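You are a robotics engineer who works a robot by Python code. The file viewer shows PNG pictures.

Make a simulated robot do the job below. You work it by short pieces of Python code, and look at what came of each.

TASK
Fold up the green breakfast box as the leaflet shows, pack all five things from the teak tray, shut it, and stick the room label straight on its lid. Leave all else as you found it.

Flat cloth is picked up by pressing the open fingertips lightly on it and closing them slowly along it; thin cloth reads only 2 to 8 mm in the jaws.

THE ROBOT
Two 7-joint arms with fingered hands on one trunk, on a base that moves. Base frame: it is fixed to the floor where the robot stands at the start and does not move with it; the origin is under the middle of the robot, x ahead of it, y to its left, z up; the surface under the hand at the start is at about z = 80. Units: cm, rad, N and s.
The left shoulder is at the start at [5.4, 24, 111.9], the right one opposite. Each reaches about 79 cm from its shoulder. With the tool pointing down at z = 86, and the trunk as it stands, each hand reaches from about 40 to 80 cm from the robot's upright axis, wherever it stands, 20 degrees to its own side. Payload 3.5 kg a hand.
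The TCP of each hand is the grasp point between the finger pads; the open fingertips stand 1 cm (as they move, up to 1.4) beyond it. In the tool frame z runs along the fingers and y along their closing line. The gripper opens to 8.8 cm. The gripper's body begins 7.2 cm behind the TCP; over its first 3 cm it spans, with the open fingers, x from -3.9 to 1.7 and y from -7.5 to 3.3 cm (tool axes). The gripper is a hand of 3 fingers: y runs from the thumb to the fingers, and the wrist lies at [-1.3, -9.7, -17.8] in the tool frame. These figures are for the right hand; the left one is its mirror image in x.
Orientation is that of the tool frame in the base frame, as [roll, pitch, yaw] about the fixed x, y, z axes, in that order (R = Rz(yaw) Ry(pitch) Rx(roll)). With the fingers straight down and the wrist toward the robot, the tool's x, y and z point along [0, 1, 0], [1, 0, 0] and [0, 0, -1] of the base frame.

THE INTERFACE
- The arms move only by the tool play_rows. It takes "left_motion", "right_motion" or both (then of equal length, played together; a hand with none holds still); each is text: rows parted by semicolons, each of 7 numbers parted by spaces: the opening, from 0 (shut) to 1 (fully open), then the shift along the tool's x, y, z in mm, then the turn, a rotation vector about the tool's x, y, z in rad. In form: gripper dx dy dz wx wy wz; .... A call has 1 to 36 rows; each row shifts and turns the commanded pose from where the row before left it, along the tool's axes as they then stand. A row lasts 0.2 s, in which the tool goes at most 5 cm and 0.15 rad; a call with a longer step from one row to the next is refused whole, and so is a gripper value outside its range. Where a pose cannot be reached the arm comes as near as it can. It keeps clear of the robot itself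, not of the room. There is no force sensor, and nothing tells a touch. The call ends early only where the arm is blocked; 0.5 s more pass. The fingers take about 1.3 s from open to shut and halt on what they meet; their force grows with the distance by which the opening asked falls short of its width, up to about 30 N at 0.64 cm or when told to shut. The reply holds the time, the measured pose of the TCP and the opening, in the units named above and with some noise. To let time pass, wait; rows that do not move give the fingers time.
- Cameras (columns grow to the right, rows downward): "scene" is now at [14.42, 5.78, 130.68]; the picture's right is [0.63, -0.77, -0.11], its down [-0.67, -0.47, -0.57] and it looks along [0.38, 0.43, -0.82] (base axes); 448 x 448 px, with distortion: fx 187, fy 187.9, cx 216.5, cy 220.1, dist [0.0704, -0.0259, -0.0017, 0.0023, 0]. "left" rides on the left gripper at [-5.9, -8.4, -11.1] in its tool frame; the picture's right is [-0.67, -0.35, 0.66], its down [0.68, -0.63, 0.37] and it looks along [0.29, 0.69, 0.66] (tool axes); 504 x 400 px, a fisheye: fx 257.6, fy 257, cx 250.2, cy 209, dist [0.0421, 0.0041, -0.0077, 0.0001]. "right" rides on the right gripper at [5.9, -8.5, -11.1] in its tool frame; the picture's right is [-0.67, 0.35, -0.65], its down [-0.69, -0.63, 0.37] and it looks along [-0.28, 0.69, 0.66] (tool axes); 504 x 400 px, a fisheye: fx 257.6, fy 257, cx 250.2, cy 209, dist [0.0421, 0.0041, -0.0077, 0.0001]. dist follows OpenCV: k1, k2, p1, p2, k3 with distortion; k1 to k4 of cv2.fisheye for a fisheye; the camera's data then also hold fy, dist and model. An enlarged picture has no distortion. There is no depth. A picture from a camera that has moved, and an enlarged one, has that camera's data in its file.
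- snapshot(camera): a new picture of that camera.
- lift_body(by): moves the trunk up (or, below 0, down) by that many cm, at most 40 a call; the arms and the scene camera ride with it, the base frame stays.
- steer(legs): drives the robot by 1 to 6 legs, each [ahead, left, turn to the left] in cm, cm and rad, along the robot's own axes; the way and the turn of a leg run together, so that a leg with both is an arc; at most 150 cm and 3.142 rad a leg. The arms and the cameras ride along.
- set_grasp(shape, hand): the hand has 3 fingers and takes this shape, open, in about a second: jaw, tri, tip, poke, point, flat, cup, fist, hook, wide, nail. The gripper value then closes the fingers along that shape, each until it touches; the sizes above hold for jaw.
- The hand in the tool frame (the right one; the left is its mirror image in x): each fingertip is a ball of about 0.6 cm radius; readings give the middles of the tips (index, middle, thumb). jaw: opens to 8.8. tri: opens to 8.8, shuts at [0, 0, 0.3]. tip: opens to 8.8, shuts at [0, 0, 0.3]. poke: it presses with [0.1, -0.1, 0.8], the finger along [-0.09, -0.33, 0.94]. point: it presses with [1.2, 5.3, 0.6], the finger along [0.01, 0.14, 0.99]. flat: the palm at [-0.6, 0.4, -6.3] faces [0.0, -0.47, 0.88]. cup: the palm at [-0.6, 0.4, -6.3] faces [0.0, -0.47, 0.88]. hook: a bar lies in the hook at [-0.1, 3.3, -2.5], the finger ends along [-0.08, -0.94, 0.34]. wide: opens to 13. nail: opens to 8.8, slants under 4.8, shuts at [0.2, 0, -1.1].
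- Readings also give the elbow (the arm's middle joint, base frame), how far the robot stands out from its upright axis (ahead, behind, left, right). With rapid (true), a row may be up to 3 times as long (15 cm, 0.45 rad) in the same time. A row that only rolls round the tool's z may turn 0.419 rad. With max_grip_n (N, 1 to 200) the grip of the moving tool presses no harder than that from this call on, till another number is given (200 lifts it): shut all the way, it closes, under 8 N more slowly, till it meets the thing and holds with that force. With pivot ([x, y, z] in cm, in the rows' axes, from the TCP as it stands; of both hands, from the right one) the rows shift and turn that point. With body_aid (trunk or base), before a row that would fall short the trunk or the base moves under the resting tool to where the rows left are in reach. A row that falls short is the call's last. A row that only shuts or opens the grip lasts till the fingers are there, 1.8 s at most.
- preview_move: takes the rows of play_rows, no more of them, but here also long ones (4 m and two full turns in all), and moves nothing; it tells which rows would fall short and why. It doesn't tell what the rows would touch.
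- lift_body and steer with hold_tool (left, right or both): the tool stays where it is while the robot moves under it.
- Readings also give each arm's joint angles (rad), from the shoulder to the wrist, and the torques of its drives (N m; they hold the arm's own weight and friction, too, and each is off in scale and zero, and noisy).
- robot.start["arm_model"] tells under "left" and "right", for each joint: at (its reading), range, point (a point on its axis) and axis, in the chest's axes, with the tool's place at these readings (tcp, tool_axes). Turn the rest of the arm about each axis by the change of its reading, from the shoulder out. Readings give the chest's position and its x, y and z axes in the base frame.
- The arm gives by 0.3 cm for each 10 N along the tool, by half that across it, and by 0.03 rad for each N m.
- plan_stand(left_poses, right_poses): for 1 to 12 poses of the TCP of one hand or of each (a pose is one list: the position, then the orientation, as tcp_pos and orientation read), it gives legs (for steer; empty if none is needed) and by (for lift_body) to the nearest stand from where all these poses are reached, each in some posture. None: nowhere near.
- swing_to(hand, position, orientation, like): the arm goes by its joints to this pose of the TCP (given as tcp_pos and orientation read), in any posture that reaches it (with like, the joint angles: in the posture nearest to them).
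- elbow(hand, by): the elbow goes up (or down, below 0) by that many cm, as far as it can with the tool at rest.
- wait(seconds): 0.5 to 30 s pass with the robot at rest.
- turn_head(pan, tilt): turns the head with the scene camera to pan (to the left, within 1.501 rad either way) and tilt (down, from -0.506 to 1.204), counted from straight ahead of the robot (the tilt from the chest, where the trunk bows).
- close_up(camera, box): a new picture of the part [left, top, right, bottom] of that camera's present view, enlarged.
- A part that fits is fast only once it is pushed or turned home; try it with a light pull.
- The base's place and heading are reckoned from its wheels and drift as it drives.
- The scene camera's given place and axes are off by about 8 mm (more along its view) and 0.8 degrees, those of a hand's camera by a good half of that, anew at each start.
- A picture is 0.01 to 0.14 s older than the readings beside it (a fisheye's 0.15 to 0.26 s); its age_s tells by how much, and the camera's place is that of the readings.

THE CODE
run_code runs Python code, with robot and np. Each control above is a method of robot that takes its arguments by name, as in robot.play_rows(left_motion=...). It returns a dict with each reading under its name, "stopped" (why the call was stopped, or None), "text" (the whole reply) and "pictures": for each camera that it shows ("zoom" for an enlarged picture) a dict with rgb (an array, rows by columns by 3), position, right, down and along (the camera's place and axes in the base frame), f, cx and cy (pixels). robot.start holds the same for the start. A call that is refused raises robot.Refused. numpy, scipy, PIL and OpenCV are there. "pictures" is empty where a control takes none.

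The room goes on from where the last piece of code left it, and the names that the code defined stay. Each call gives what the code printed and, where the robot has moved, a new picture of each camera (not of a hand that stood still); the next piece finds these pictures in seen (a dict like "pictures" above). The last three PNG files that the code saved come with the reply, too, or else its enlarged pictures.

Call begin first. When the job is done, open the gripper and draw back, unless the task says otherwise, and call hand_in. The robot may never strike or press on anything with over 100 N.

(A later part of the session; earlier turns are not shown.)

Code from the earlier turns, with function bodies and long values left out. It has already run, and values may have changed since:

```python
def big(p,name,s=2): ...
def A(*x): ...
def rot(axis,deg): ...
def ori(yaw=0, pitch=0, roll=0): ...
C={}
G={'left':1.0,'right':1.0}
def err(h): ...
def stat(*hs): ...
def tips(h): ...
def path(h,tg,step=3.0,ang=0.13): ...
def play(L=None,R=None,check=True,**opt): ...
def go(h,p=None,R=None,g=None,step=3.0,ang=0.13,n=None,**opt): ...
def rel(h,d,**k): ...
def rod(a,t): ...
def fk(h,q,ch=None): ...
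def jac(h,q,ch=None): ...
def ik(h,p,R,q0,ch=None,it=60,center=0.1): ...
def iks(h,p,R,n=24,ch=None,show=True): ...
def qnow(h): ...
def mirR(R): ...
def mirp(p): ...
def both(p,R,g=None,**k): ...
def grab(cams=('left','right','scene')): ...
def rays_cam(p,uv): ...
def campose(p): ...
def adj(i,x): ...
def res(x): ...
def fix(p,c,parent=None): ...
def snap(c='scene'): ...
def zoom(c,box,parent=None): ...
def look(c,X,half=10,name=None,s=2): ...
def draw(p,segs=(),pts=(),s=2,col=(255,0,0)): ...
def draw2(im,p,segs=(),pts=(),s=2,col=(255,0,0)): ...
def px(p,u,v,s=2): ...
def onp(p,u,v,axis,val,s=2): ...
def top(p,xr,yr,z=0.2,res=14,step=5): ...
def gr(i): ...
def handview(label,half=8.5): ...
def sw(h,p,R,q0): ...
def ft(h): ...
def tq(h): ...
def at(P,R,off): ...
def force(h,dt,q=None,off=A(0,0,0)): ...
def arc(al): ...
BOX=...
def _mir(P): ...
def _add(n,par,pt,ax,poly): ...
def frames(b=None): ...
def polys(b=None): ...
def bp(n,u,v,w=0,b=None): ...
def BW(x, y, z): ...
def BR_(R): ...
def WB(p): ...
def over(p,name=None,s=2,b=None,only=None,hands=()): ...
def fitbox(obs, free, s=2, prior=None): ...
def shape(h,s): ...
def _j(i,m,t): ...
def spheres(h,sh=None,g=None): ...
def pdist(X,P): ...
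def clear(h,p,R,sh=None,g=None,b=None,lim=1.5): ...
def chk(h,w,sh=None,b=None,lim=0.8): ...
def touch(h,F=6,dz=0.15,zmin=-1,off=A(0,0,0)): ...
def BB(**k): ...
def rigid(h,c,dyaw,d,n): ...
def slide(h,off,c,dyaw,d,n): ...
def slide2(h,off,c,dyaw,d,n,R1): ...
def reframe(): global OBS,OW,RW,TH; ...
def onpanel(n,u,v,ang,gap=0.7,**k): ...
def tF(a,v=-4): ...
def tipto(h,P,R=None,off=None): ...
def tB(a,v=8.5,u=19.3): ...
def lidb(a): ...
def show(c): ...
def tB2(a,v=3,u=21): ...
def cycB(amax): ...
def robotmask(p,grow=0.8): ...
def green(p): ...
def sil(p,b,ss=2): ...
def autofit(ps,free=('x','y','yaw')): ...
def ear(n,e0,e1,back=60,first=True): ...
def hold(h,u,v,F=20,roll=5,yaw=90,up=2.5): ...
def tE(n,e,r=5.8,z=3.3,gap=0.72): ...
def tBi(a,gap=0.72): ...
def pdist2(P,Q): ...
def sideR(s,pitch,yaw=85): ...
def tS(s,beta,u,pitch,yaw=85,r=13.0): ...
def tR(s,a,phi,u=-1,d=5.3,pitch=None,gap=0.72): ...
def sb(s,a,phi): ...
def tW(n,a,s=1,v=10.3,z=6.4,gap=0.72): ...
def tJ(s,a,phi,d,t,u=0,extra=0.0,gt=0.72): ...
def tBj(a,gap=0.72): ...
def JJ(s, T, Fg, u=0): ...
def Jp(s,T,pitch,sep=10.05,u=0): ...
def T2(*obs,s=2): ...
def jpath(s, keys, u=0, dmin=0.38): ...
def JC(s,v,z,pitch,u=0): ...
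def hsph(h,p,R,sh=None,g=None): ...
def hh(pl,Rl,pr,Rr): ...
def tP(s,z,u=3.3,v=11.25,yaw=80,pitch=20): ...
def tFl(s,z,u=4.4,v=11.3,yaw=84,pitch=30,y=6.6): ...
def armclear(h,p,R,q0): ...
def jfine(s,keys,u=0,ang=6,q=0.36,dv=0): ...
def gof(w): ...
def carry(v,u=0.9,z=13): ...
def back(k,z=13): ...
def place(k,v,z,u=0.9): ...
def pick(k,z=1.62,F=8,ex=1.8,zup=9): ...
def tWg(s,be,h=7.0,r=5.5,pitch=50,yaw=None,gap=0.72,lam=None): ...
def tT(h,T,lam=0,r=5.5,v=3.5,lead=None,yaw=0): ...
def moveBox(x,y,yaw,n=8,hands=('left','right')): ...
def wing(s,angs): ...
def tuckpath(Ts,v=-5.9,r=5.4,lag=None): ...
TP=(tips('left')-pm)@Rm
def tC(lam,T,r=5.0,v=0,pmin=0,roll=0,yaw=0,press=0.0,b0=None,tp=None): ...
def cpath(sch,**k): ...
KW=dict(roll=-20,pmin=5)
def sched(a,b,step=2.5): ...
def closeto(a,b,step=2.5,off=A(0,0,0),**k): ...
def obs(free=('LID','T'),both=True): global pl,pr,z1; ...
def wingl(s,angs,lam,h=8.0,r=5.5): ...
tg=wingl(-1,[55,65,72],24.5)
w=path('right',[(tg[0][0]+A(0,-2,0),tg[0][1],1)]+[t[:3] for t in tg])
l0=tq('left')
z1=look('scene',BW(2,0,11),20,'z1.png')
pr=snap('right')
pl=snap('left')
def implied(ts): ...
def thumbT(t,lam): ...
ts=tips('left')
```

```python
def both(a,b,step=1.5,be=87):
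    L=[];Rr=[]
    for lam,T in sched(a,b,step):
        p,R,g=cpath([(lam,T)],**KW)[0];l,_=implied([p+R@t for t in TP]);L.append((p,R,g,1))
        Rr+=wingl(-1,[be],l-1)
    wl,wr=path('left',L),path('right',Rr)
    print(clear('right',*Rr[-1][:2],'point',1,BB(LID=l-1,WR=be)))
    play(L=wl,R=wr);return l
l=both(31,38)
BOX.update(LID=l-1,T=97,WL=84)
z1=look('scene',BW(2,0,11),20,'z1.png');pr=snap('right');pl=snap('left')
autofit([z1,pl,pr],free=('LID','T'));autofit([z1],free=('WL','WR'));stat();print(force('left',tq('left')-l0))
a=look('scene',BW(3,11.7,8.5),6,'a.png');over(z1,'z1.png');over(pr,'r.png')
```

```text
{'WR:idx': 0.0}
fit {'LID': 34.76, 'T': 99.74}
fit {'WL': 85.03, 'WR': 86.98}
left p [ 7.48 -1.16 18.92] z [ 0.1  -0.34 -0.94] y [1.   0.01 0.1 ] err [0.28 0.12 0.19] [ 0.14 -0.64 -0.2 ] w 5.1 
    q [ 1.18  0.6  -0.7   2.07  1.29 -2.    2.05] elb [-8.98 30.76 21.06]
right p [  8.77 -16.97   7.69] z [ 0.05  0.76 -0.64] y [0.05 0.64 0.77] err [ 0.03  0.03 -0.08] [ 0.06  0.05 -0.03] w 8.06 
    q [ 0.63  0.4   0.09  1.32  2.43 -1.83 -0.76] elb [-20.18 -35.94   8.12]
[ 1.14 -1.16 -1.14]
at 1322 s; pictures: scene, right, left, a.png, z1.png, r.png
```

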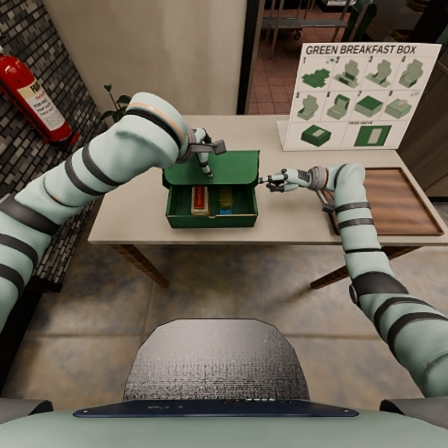

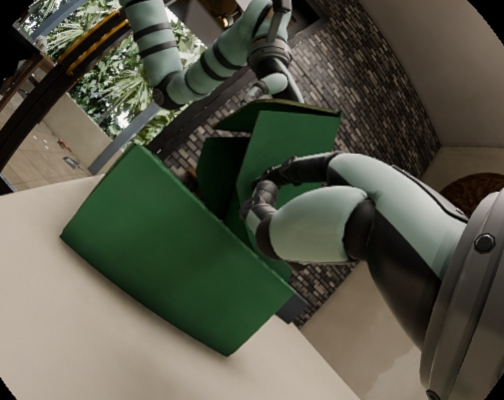

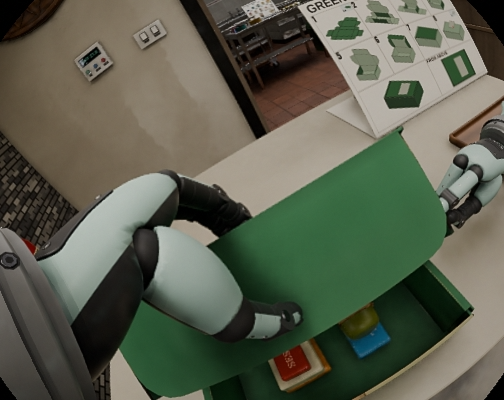

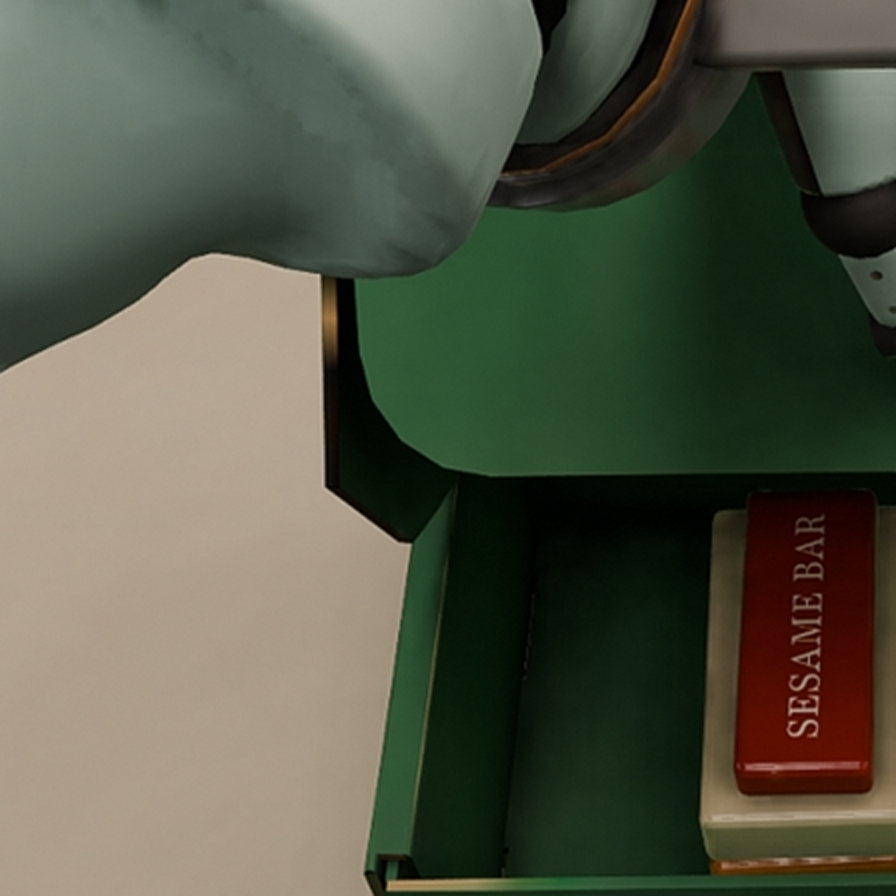

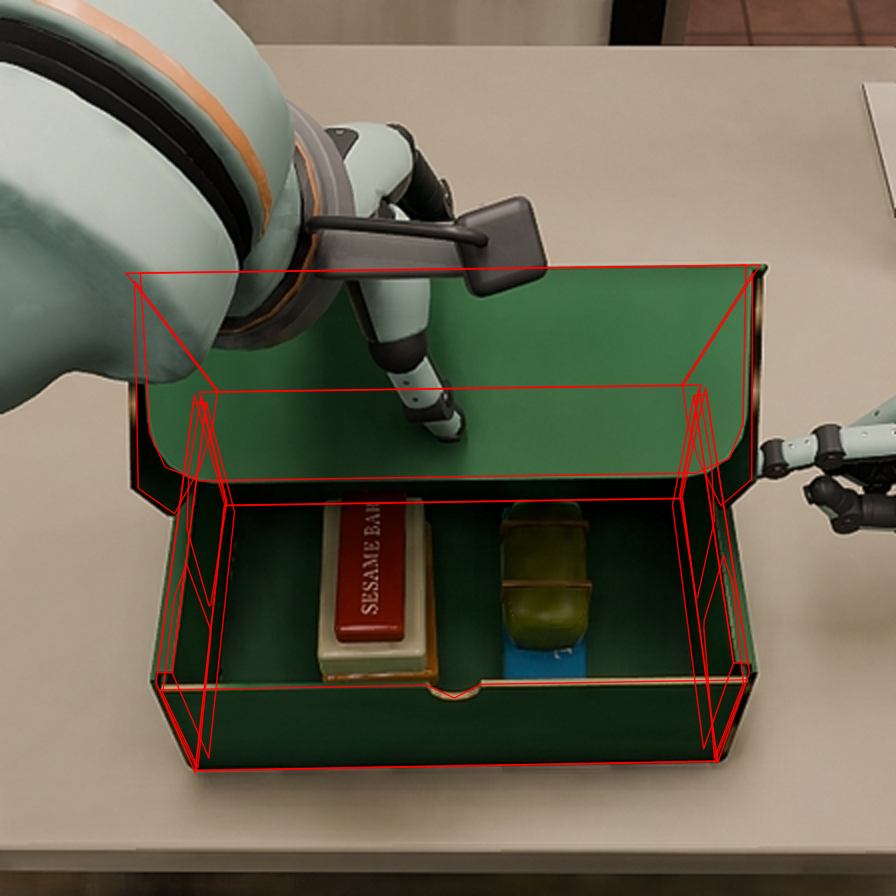

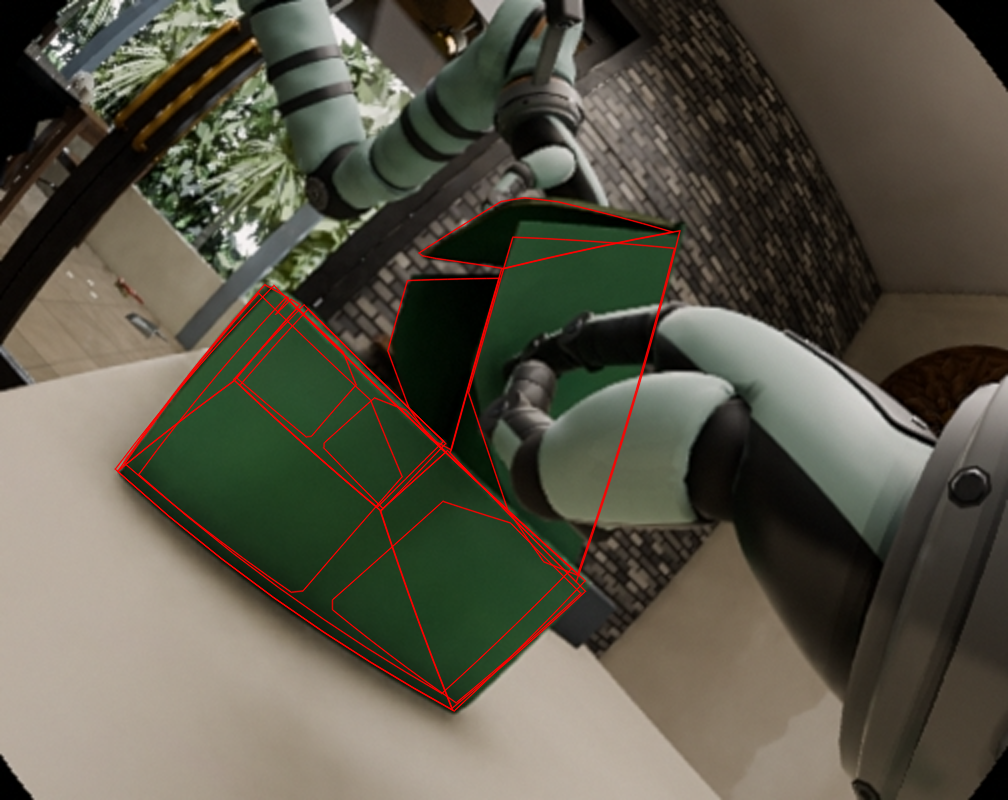

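```python
l=both(39.5,46,be=87)
rel('right',(0,-3,1),n=2,check=False)
BOX.update(LID=l-1,T=99,WL=86,WR=86)
z1=look('scene',BW(2,0,11),20,'z1.png');pr=snap('right');pl=snap('left')
autofit([z1,pl,pr],free=('LID','T'));autofit([z1],free=('WL','WR'));stat()
ts=tips('left');print(implied(ts),thumbT(ts[2],BOX['LID']))
over(z1,'z1.png');over(pr,'r.png');over(pl,'l.png')
```

```text
{'R:idx': 1.4, 'R1:idx': 1.4, 'R2:idx': 1.4, 'WR:idx': 0.0, 'tray:wrist': 1.1}
fit {'LID': 45.63, 'T': 98.68}
fit {'WL': 87.12, 'WR': 86.66}
left p [ 6.24 -1.4  16.89] z [ 0.11 -0.34 -0.93] y [0.99 0.01 0.11] err [ 0.21 -0.1   0.17] [-0.23 -0.49 -0.21] w 5.37 
    q [ 1.12  0.6  -0.73  2.12  1.21 -1.97  2.06] elb [-10.15  31.39  19.57]
right p [  8.13 -19.91   7.09] z [ 0.05  0.76 -0.64] y [0.05 0.64 0.77] err [ 0.    0.09 -0.04] [ 0.06  0.05 -0.03] w 8.06 
    q [ 0.61  0.45  0.1   1.29  2.5  -1.88 -0.77] elb [-20.45 -37.48   8.45]
(np.float64(46.194895106464685), np.float64(11.287595456436858)) (np.float64(100.6407947392147), np.float64(4.592747921373094))
at 1325 s; pictures: scene, right, left, z1.png, r.png, l.png
```

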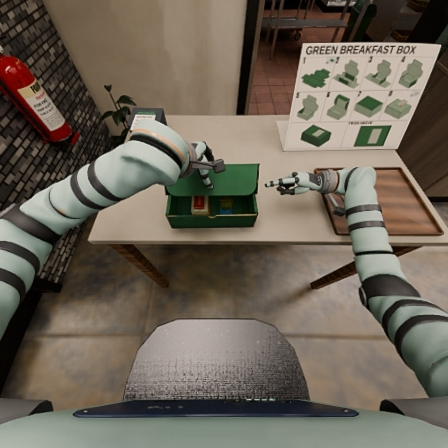

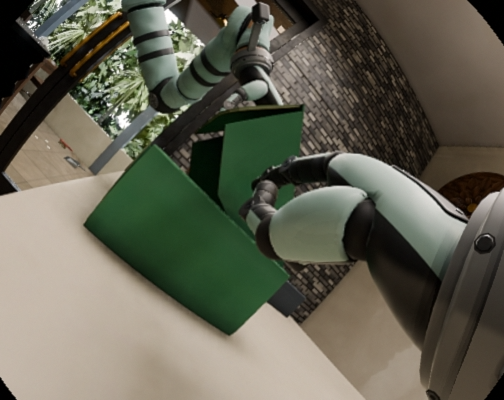

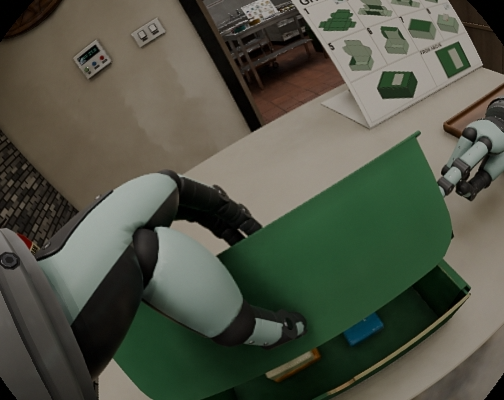

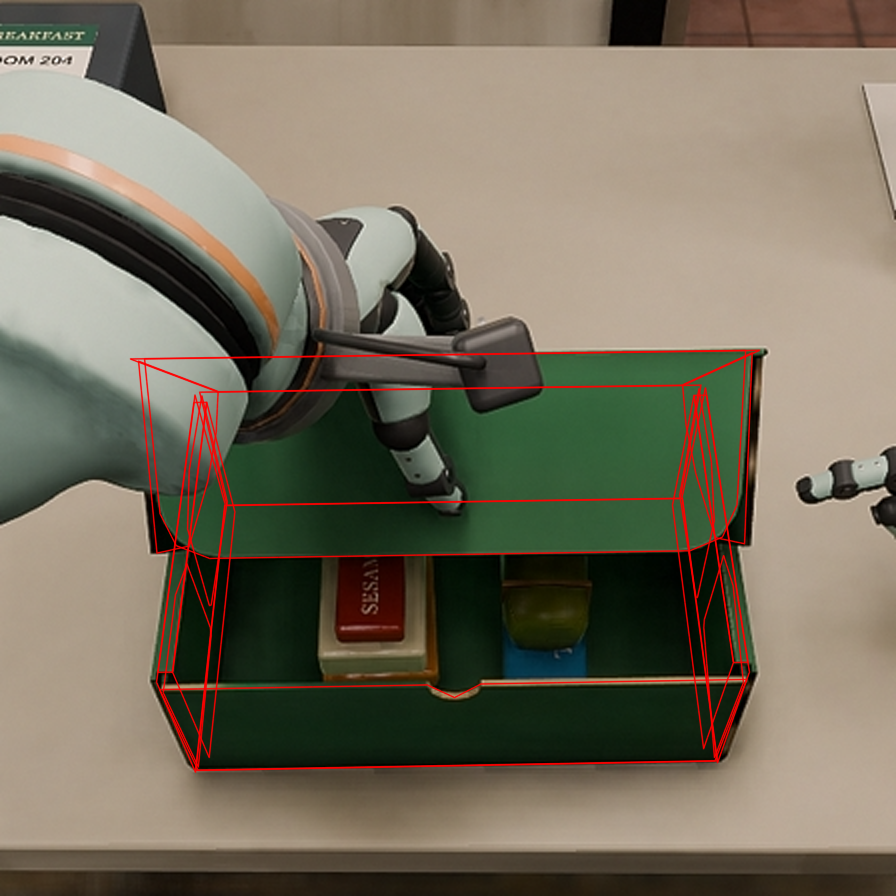

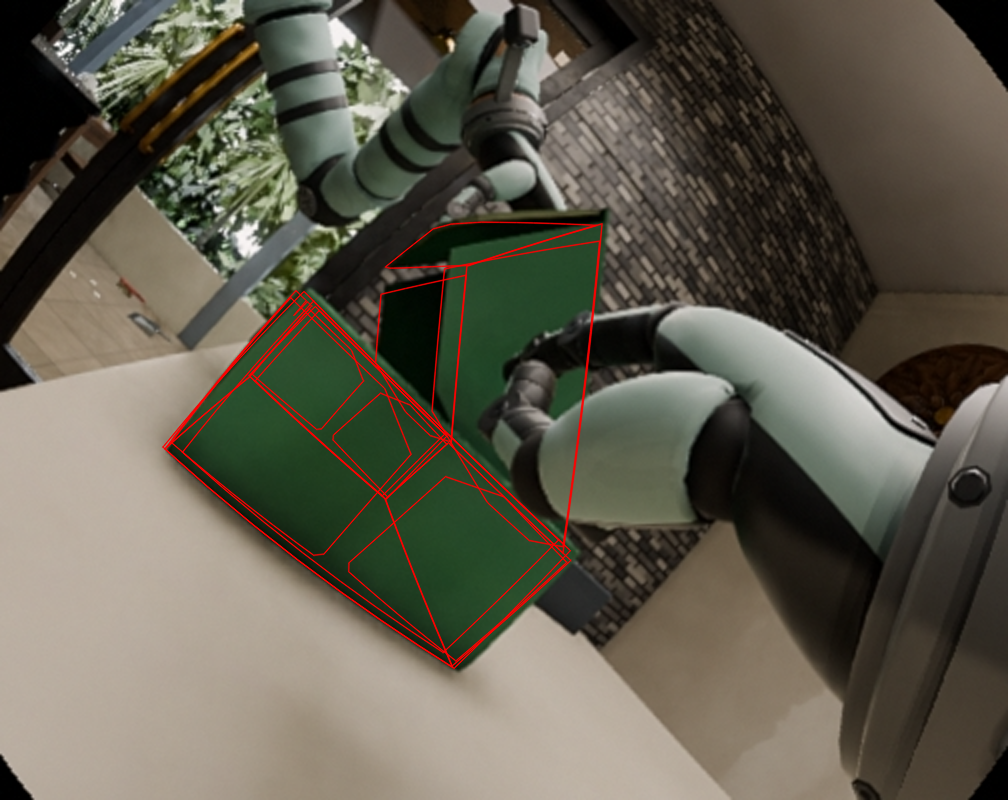

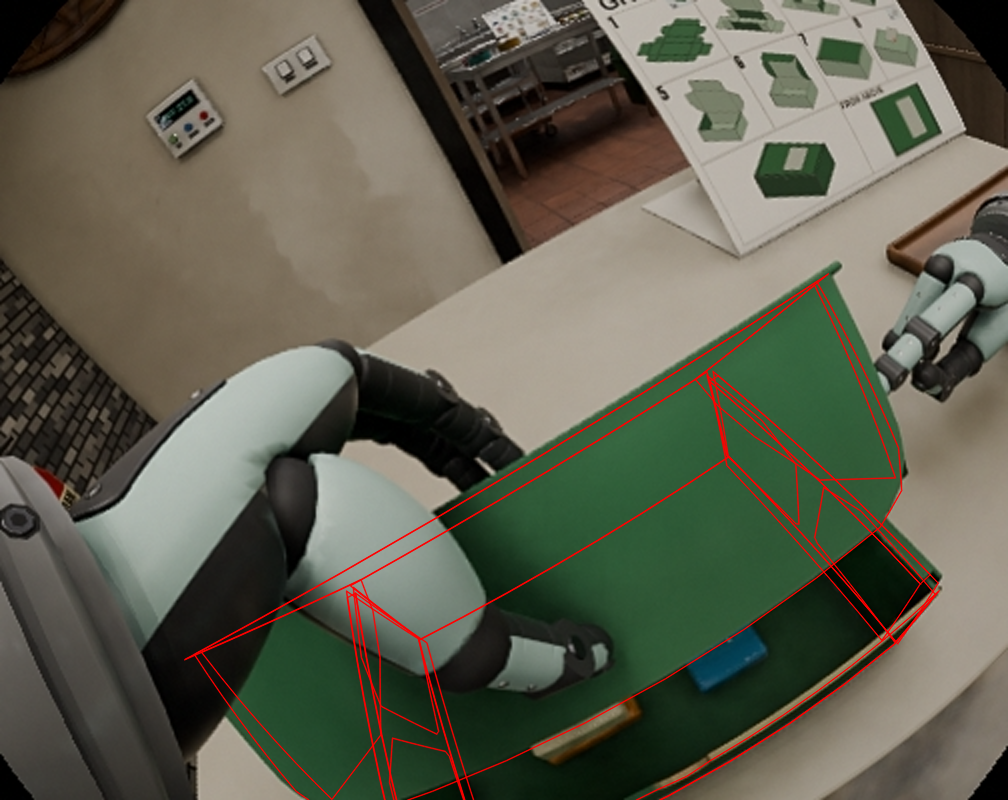

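```python
go('right',A(6,-23,13),C['right'][1],1)
closeto(48,62,2)
BOX.update(LID=61,T=101)
z1=look('scene',BW(0,0,9),18,'z1.png');pr=snap('right');pl=snap('left')
autofit([z1,pl,pr],free=('LID','T'));stat()
ts=tips('left');print(implied(ts),thumbT(ts[2],BOX['LID']))
c=look('right',BW(-7,-11,9),7,'c.png');over(c,'c.png')
over(z1,'z1.png');over(pl,'l.png')
```

```text
fit {'LID': 60.96, 'T': 103.35}
left p [ 4.35 -1.29 13.71] z [ 0.35 -0.34 -0.87] y [0.93 0.01 0.37] err [0.11 0.03 0.4 ] [ 0.07 -0.18 -0.44] w 5.34 
    q [ 0.95  0.61 -0.9   2.27  0.69 -1.84  2.03] elb [-13.56  32.76  15.28]
right p [  6.07 -22.89  12.97] z [ 0.05  0.76 -0.64] y [0.05 0.64 0.77] err [ 0.07  0.11 -0.03] [-0.06  0.    0.09] w 8.06 
    q [ 0.57  0.56  0.15  1.47  2.6  -1.88 -0.61] elb [-21.95 -40.6    9.66]
(np.float64(61.590727186112616), np.float64(11.058383215597177)) (np.float64(103.63234945596571), np.float64(4.6407214356040996))
at 1328 s; pictures: scene, right, left, c.png, z1.png, l.png
```

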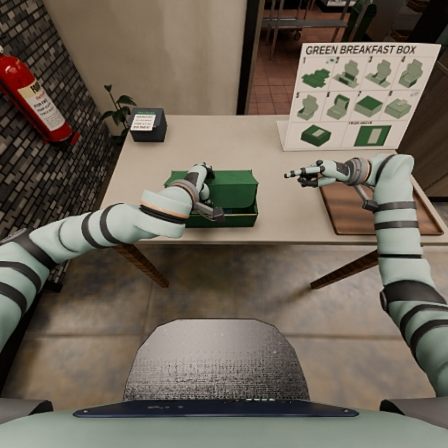

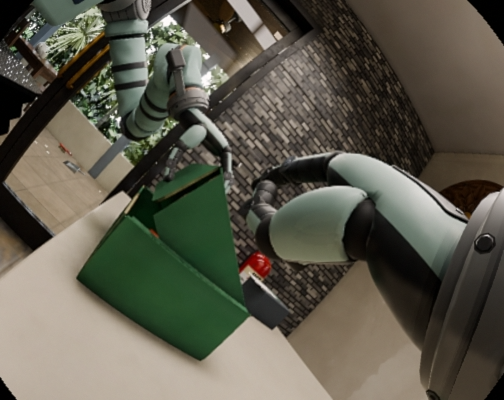

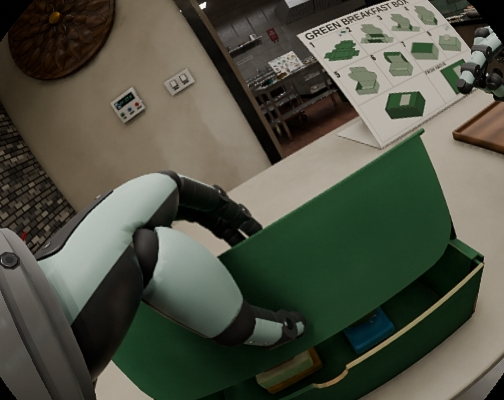

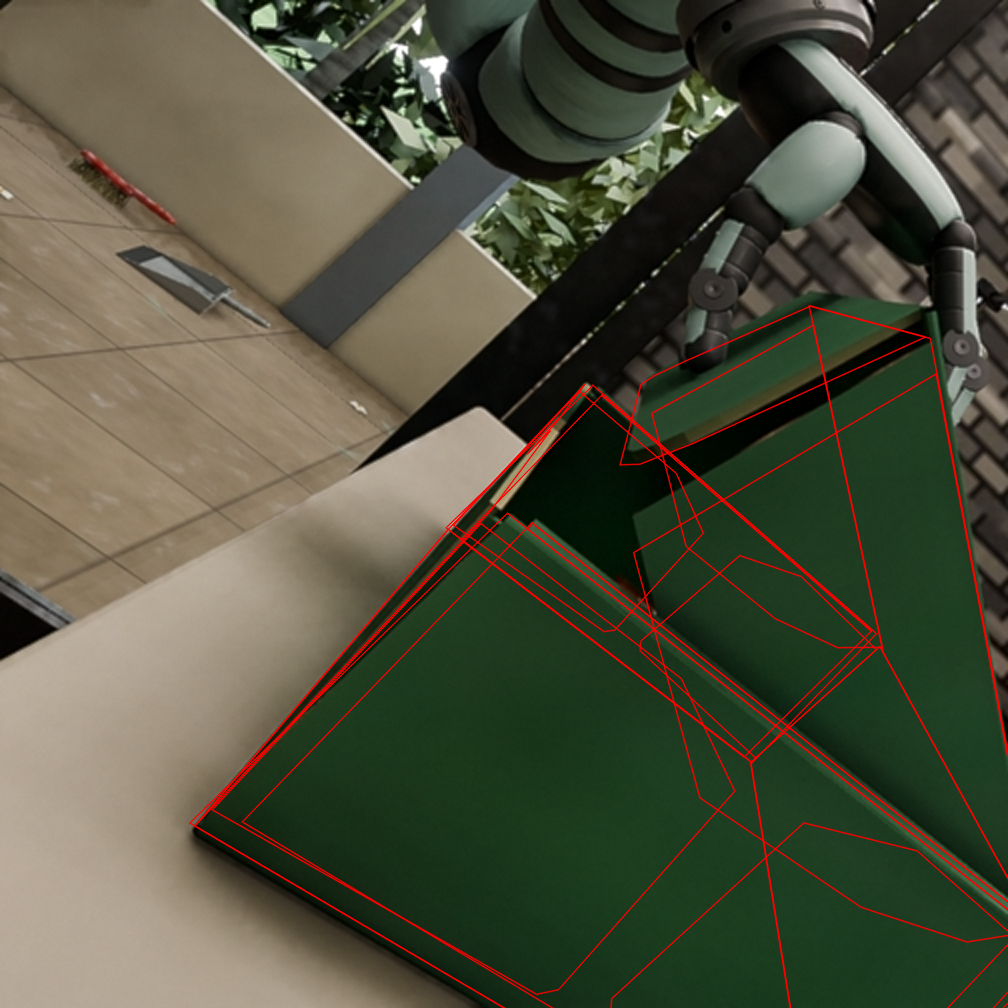

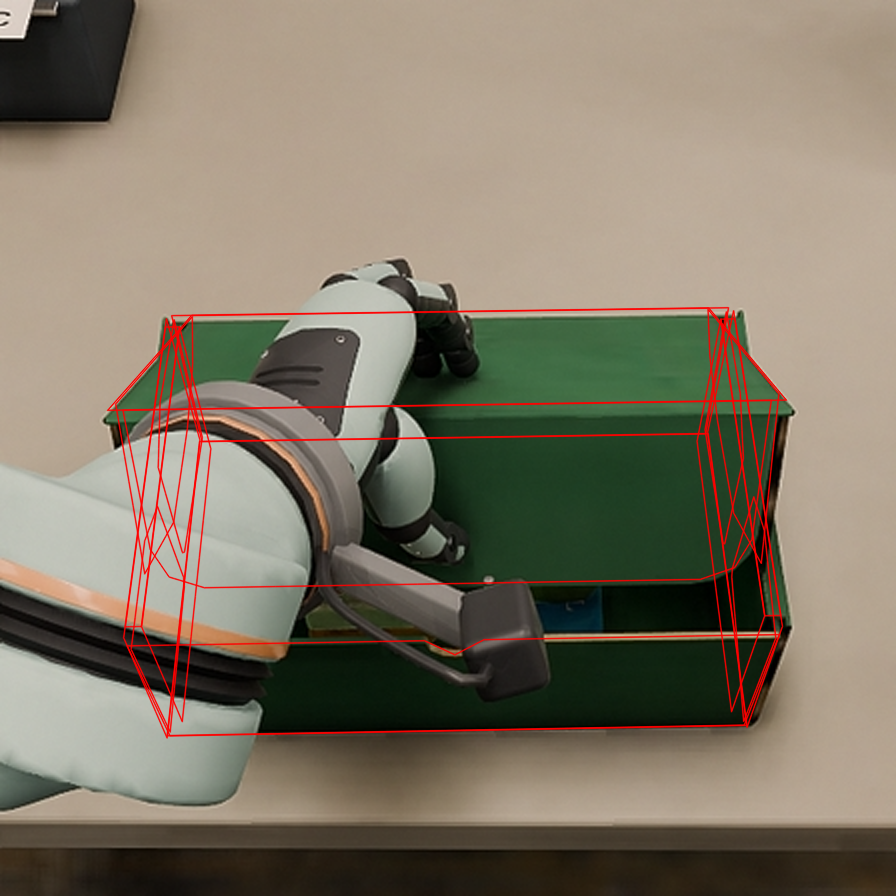

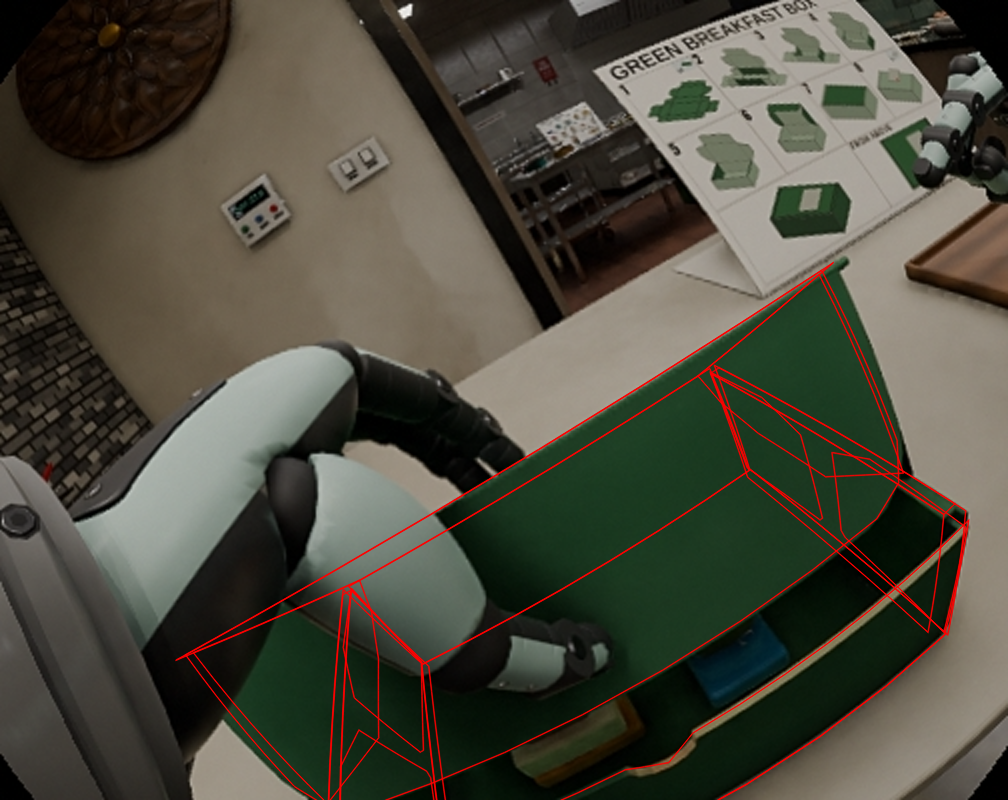

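```python
closeto(64,74,2)
BOX.update(LID=73,T=102)
z1=look('scene',BW(0,0,9),18,'z1.png');pr=snap('right');pl=snap('left')
stat()
ts=tips('left');print(implied(ts),thumbT(ts[2],BOX['LID']),[WB(t) for t in ts])
c=look('right',BW(-7,-11,9),7,'c.png')
big(pl,'l.png');big(z1,'z1.png')
```

```text
left p [ 3.31 -1.27 10.78] z [ 0.53 -0.33 -0.78] y [0.83 0.01 0.56] err [0.04 0.07 0.11] [ 0.07 -0.12 -0.2 ] w 5.4 
    q [ 0.86  0.63 -1.08  2.28  0.24 -1.71  2.06] elb [-15.48  33.9   13.26]
right p [  6.1  -22.89  12.96] z [ 0.05  0.76 -0.64] y [0.05 0.64 0.77] err [ 0.1   0.11 -0.04] [-0.05  0.12  0.03] w 8.06 
    q [ 0.57  0.56  0.15  1.47  2.6  -1.88 -0.61] elb [-21.95 -40.6    9.66]
(np.float64(74.90054031569832), np.float64(11.347952777932916)) (np.float64(103.50874205882846), np.float64(4.917984216019702)) [array([-1.86, -0.47, 12.2 ]), array([-1.52,  0.96, 12.08]), array([-7.4 ,  0.14,  8.66])]
at 1330 s; pictures: scene, left, c.png, l.png, z1.png
```

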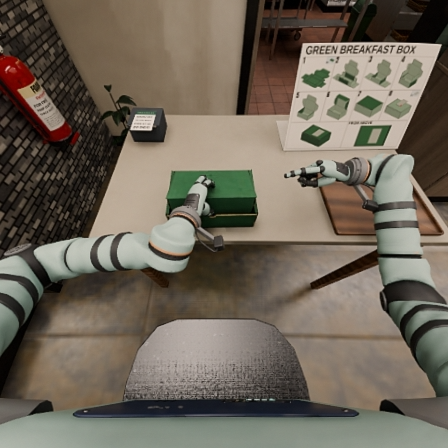

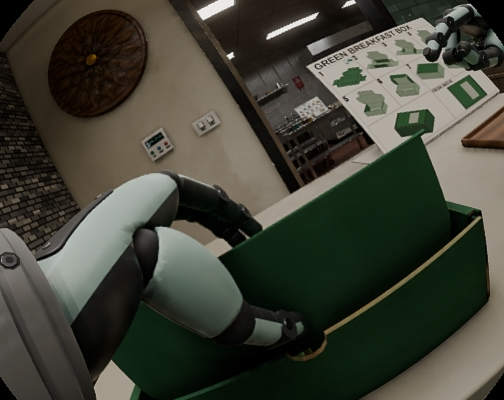

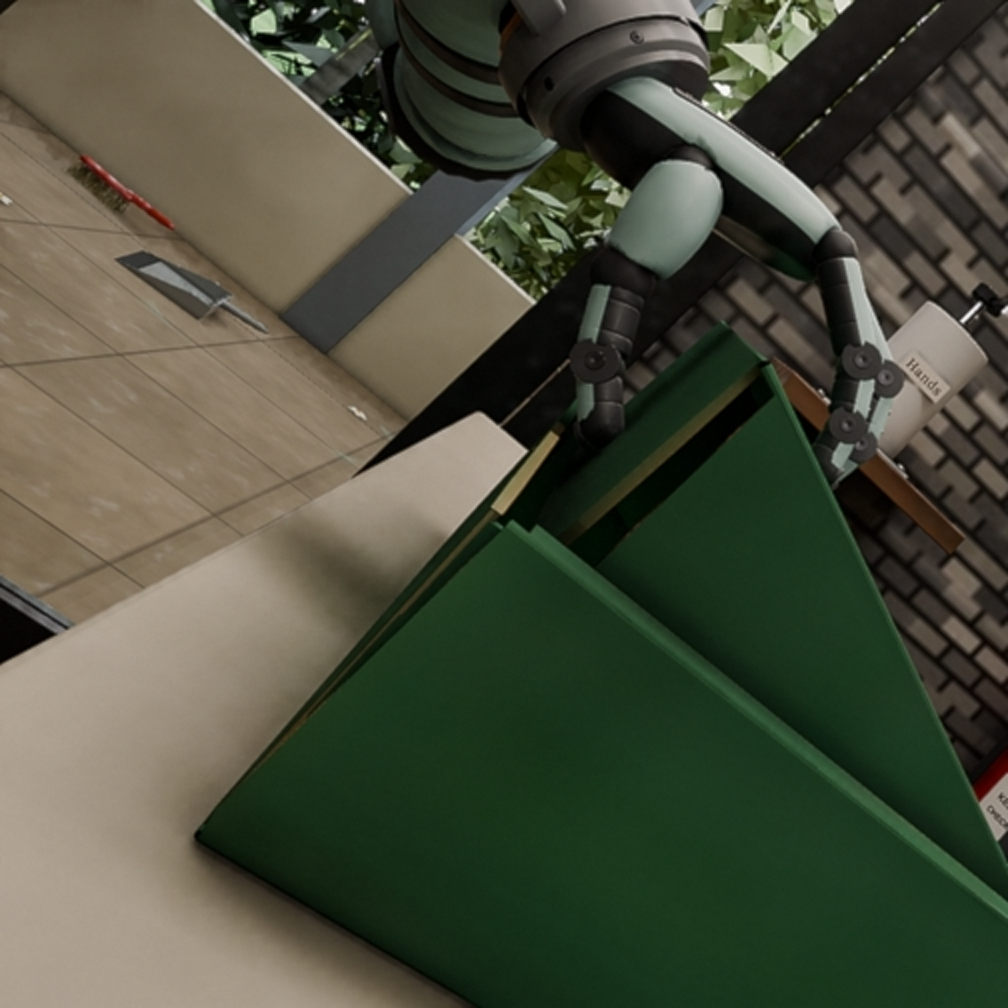

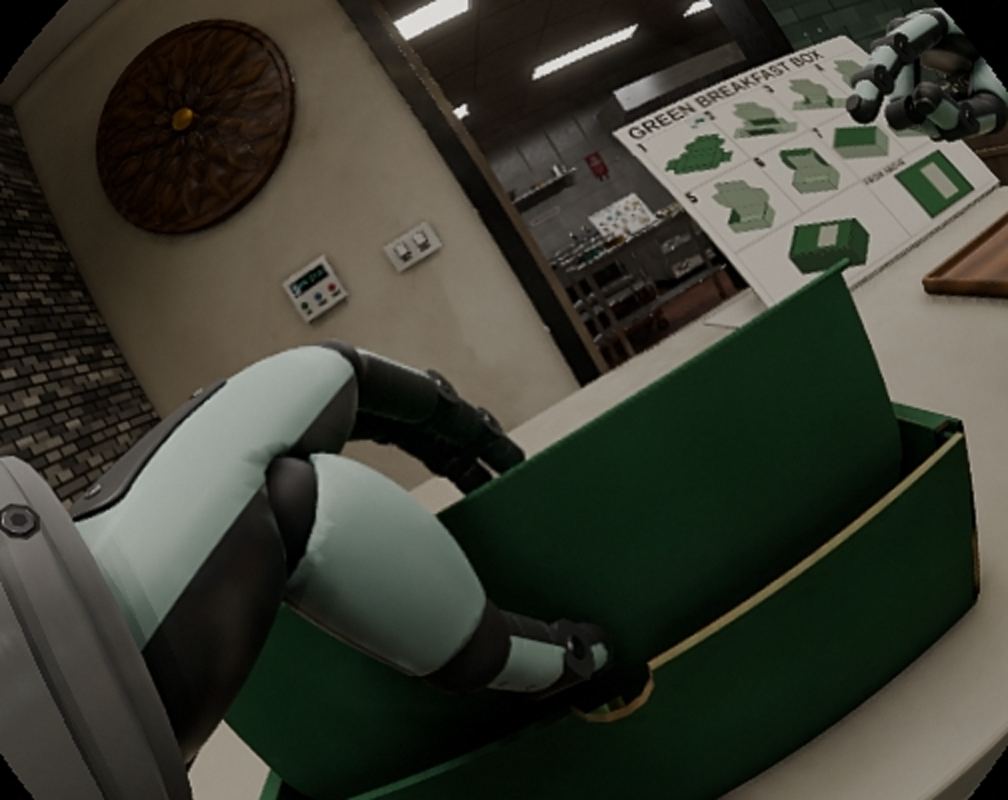

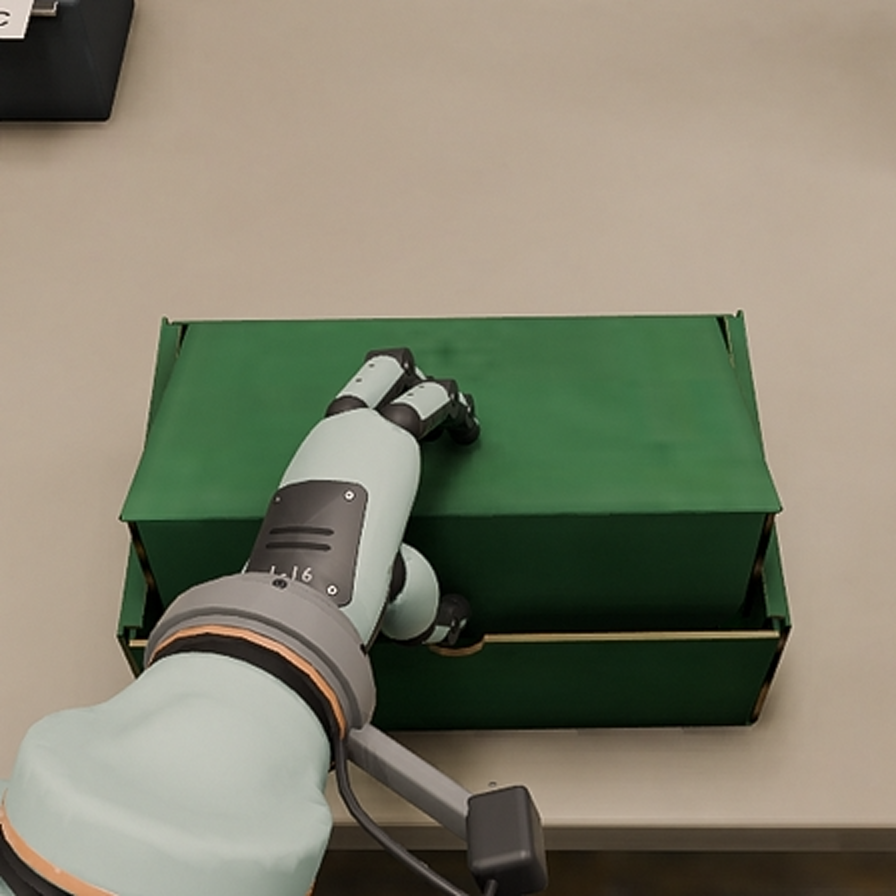

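```python
p0,R0=C['left'];piv=p0+R0@TP[1]
def tF(P,pitch,roll=-20):
    R=BR_(ori(0,pitch)@rot('y',roll));return P-R@TP[1],R
pi0=tC(74,101,**KW)[2];print(pi0)
tg=[tF(piv,pi)+(G['left'],1) for pi in np.linspace(pi0,3,8)[1:]]
for t in tg[::2]: print(WB(t[0]+t[1]@TP[2]),WB(t[0]+t[1]@TP[0]),clear('left',t[0],t[1],'jaw',G['left'],BB(LID=75,T=97),lim=1))
play(L=path('left',tg))
ts=tips('left');print(implied(ts),[WB(t) for t in ts]);stat()
c=look('right',BW(-7,-11,9),7,'c.png')
z1=look('scene',BW(0,0,9),18,'z1.png')
```

```text
33.67361053159566
[-7.91 -0.    8.86] [-1.51 -0.5  12.54] {'F:thumb': 0.9, 'LID:idx': 0.6, 'LID:mid': 0.3, 'T:thumb': 0.1}
[-8.34 -0.    9.9 ] [-1.45 -0.5  12.56] {'LID:idx': 0.6, 'LID:mid': 0.3, 'T:thumb': 0.7}
[-8.6 -0.  11. ] [-1.39 -0.5  12.58] {'LID:idx': 0.7, 'LID:mid': 0.2}
[-8.7  -0.   12.12] [-1.33 -0.5  12.58] {'LID:idx': 0.7, 'LID:mid': 0.2}
(np.float64(73.56412897546141), np.float64(10.703079154436557)) [array([-1.12, -0.6 , 12.62]), array([-1.15,  0.72, 12.21]), array([-8.38,  0.01, 12.13])]
left p [ 3.17 -1.41 12.65] z [ 0.05 -0.34 -0.94] y [1.   0.01 0.05] err [ 0.21 -0.07  0.08] [-0.03 -0.1  -0.2 ] w 6.16 
    q [ 0.99  0.56 -0.76  2.19  1.15 -2.02  2.09] elb [-12.44  30.99  15.92]
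right p [  6.1  -22.89  12.96] z [ 0.05  0.76 -0.64] y [0.05 0.64 0.77] err [ 0.1   0.11 -0.04] [-0.05  0.12  0.03] w 8.06 
    q [ 0.57  0.56  0.15  1.47  2.6  -1.88 -0.61] elb [-21.95 -40.6    9.66]
at 1332 s; pictures: scene, left, c.png, z1.png
```

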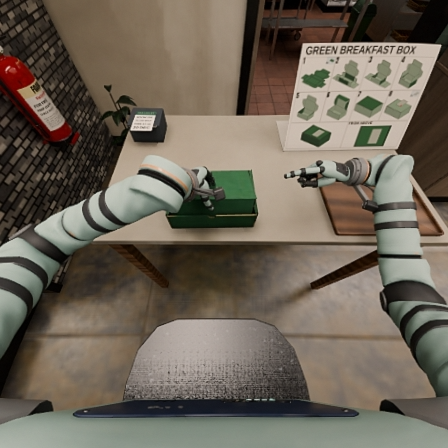

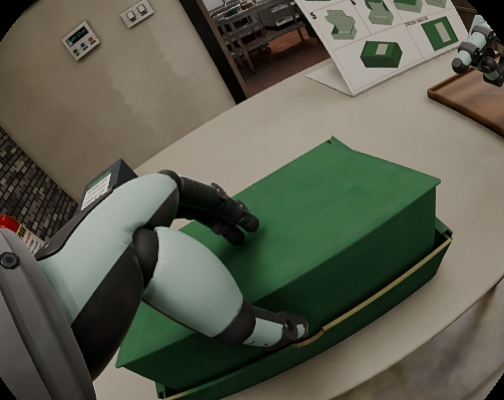

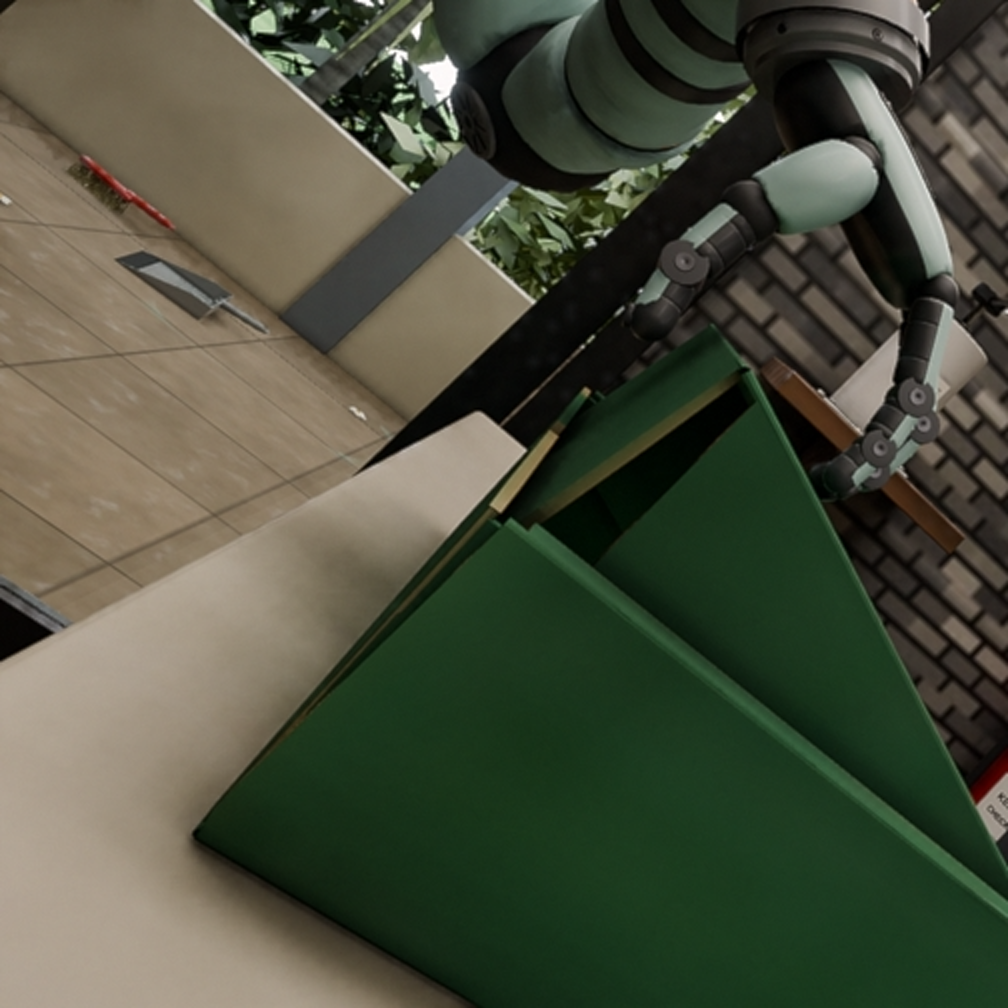

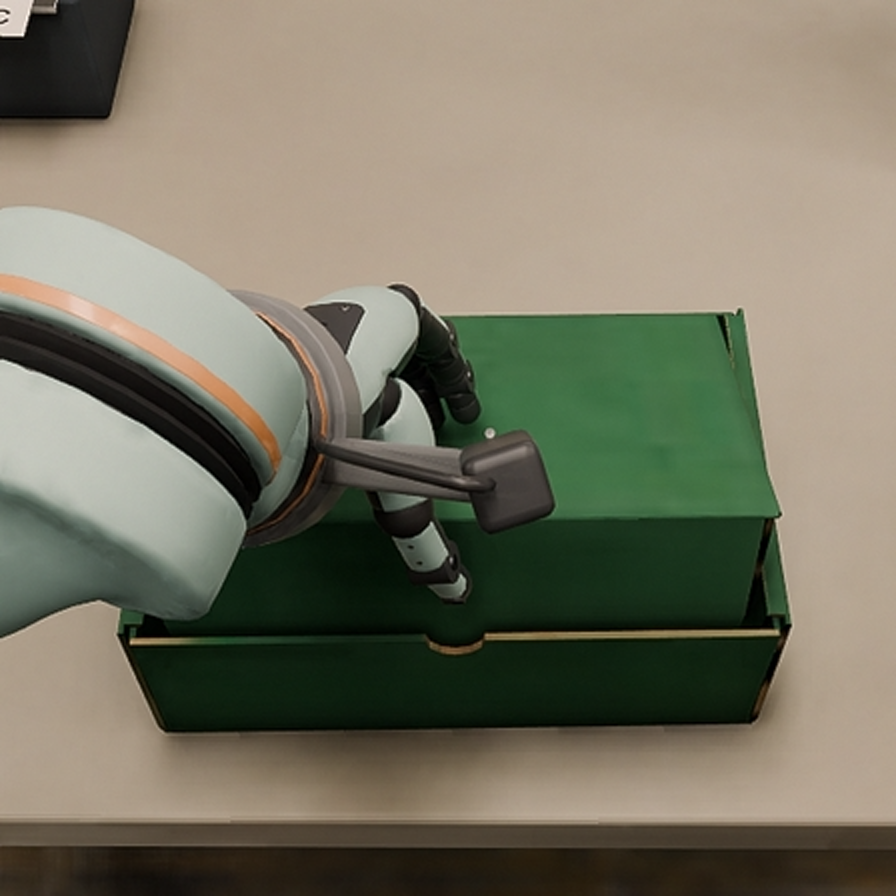

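```python
def lidpress(lams,rr=10.9,v=0.8,pitch=3):
    return [tF(bp('LID',15.53+rr,v,-0.75,BB(LID=l)),pitch)+(G['left'],1) for l in lams]
tg=lidpress(np.arange(75,91.1,2))
print(clear('left',*tg[-1][:2],'jaw',G['left'],BB(LID=91,T=88),lim=1.5))
l0=tq('left')
play(L=path('left',tg))
ts=tips('left');print(implied(ts),[WB(t) for t in ts]);stat()
c=look('right',BW(-5,-11,8),8,'c.png')
z1=look('scene',BW(0,0,7),17,'z1.png')
```

```text
{'F:thumb': 1.4, 'LID:idx': 0.6, 'LID:mid': 0.0}
(np.float64(91.03242199456196), np.float64(10.947585406825638)) [array([-2.17, -0.35,  9.6 ]), array([-2.31,  0.97,  9.11]), array([-9.43,  0.25,  9.09])]
left p [ 2.11 -1.18  9.62] z [ 0.06 -0.34 -0.94] y [1.   0.01 0.06] err [0.11 0.15 0.13] [-0.14 -0.26 -0.14] w 6.1 
    q [ 0.91  0.56 -0.81  2.2   1.03 -1.95  2.06] elb [-14.18  31.5   13.89]
right p [  6.1  -22.88  12.95] z [ 0.05  0.76 -0.64] y [0.05 0.64 0.77] err [ 0.1   0.12 -0.05] [-0.05  0.12  0.09] w 8.06 
    q [ 0.57  0.56  0.15  1.47  2.6  -1.88 -0.61] elb [-21.95 -40.6    9.66]
at 1334 s; pictures: scene, left, c.png, z1.png
```

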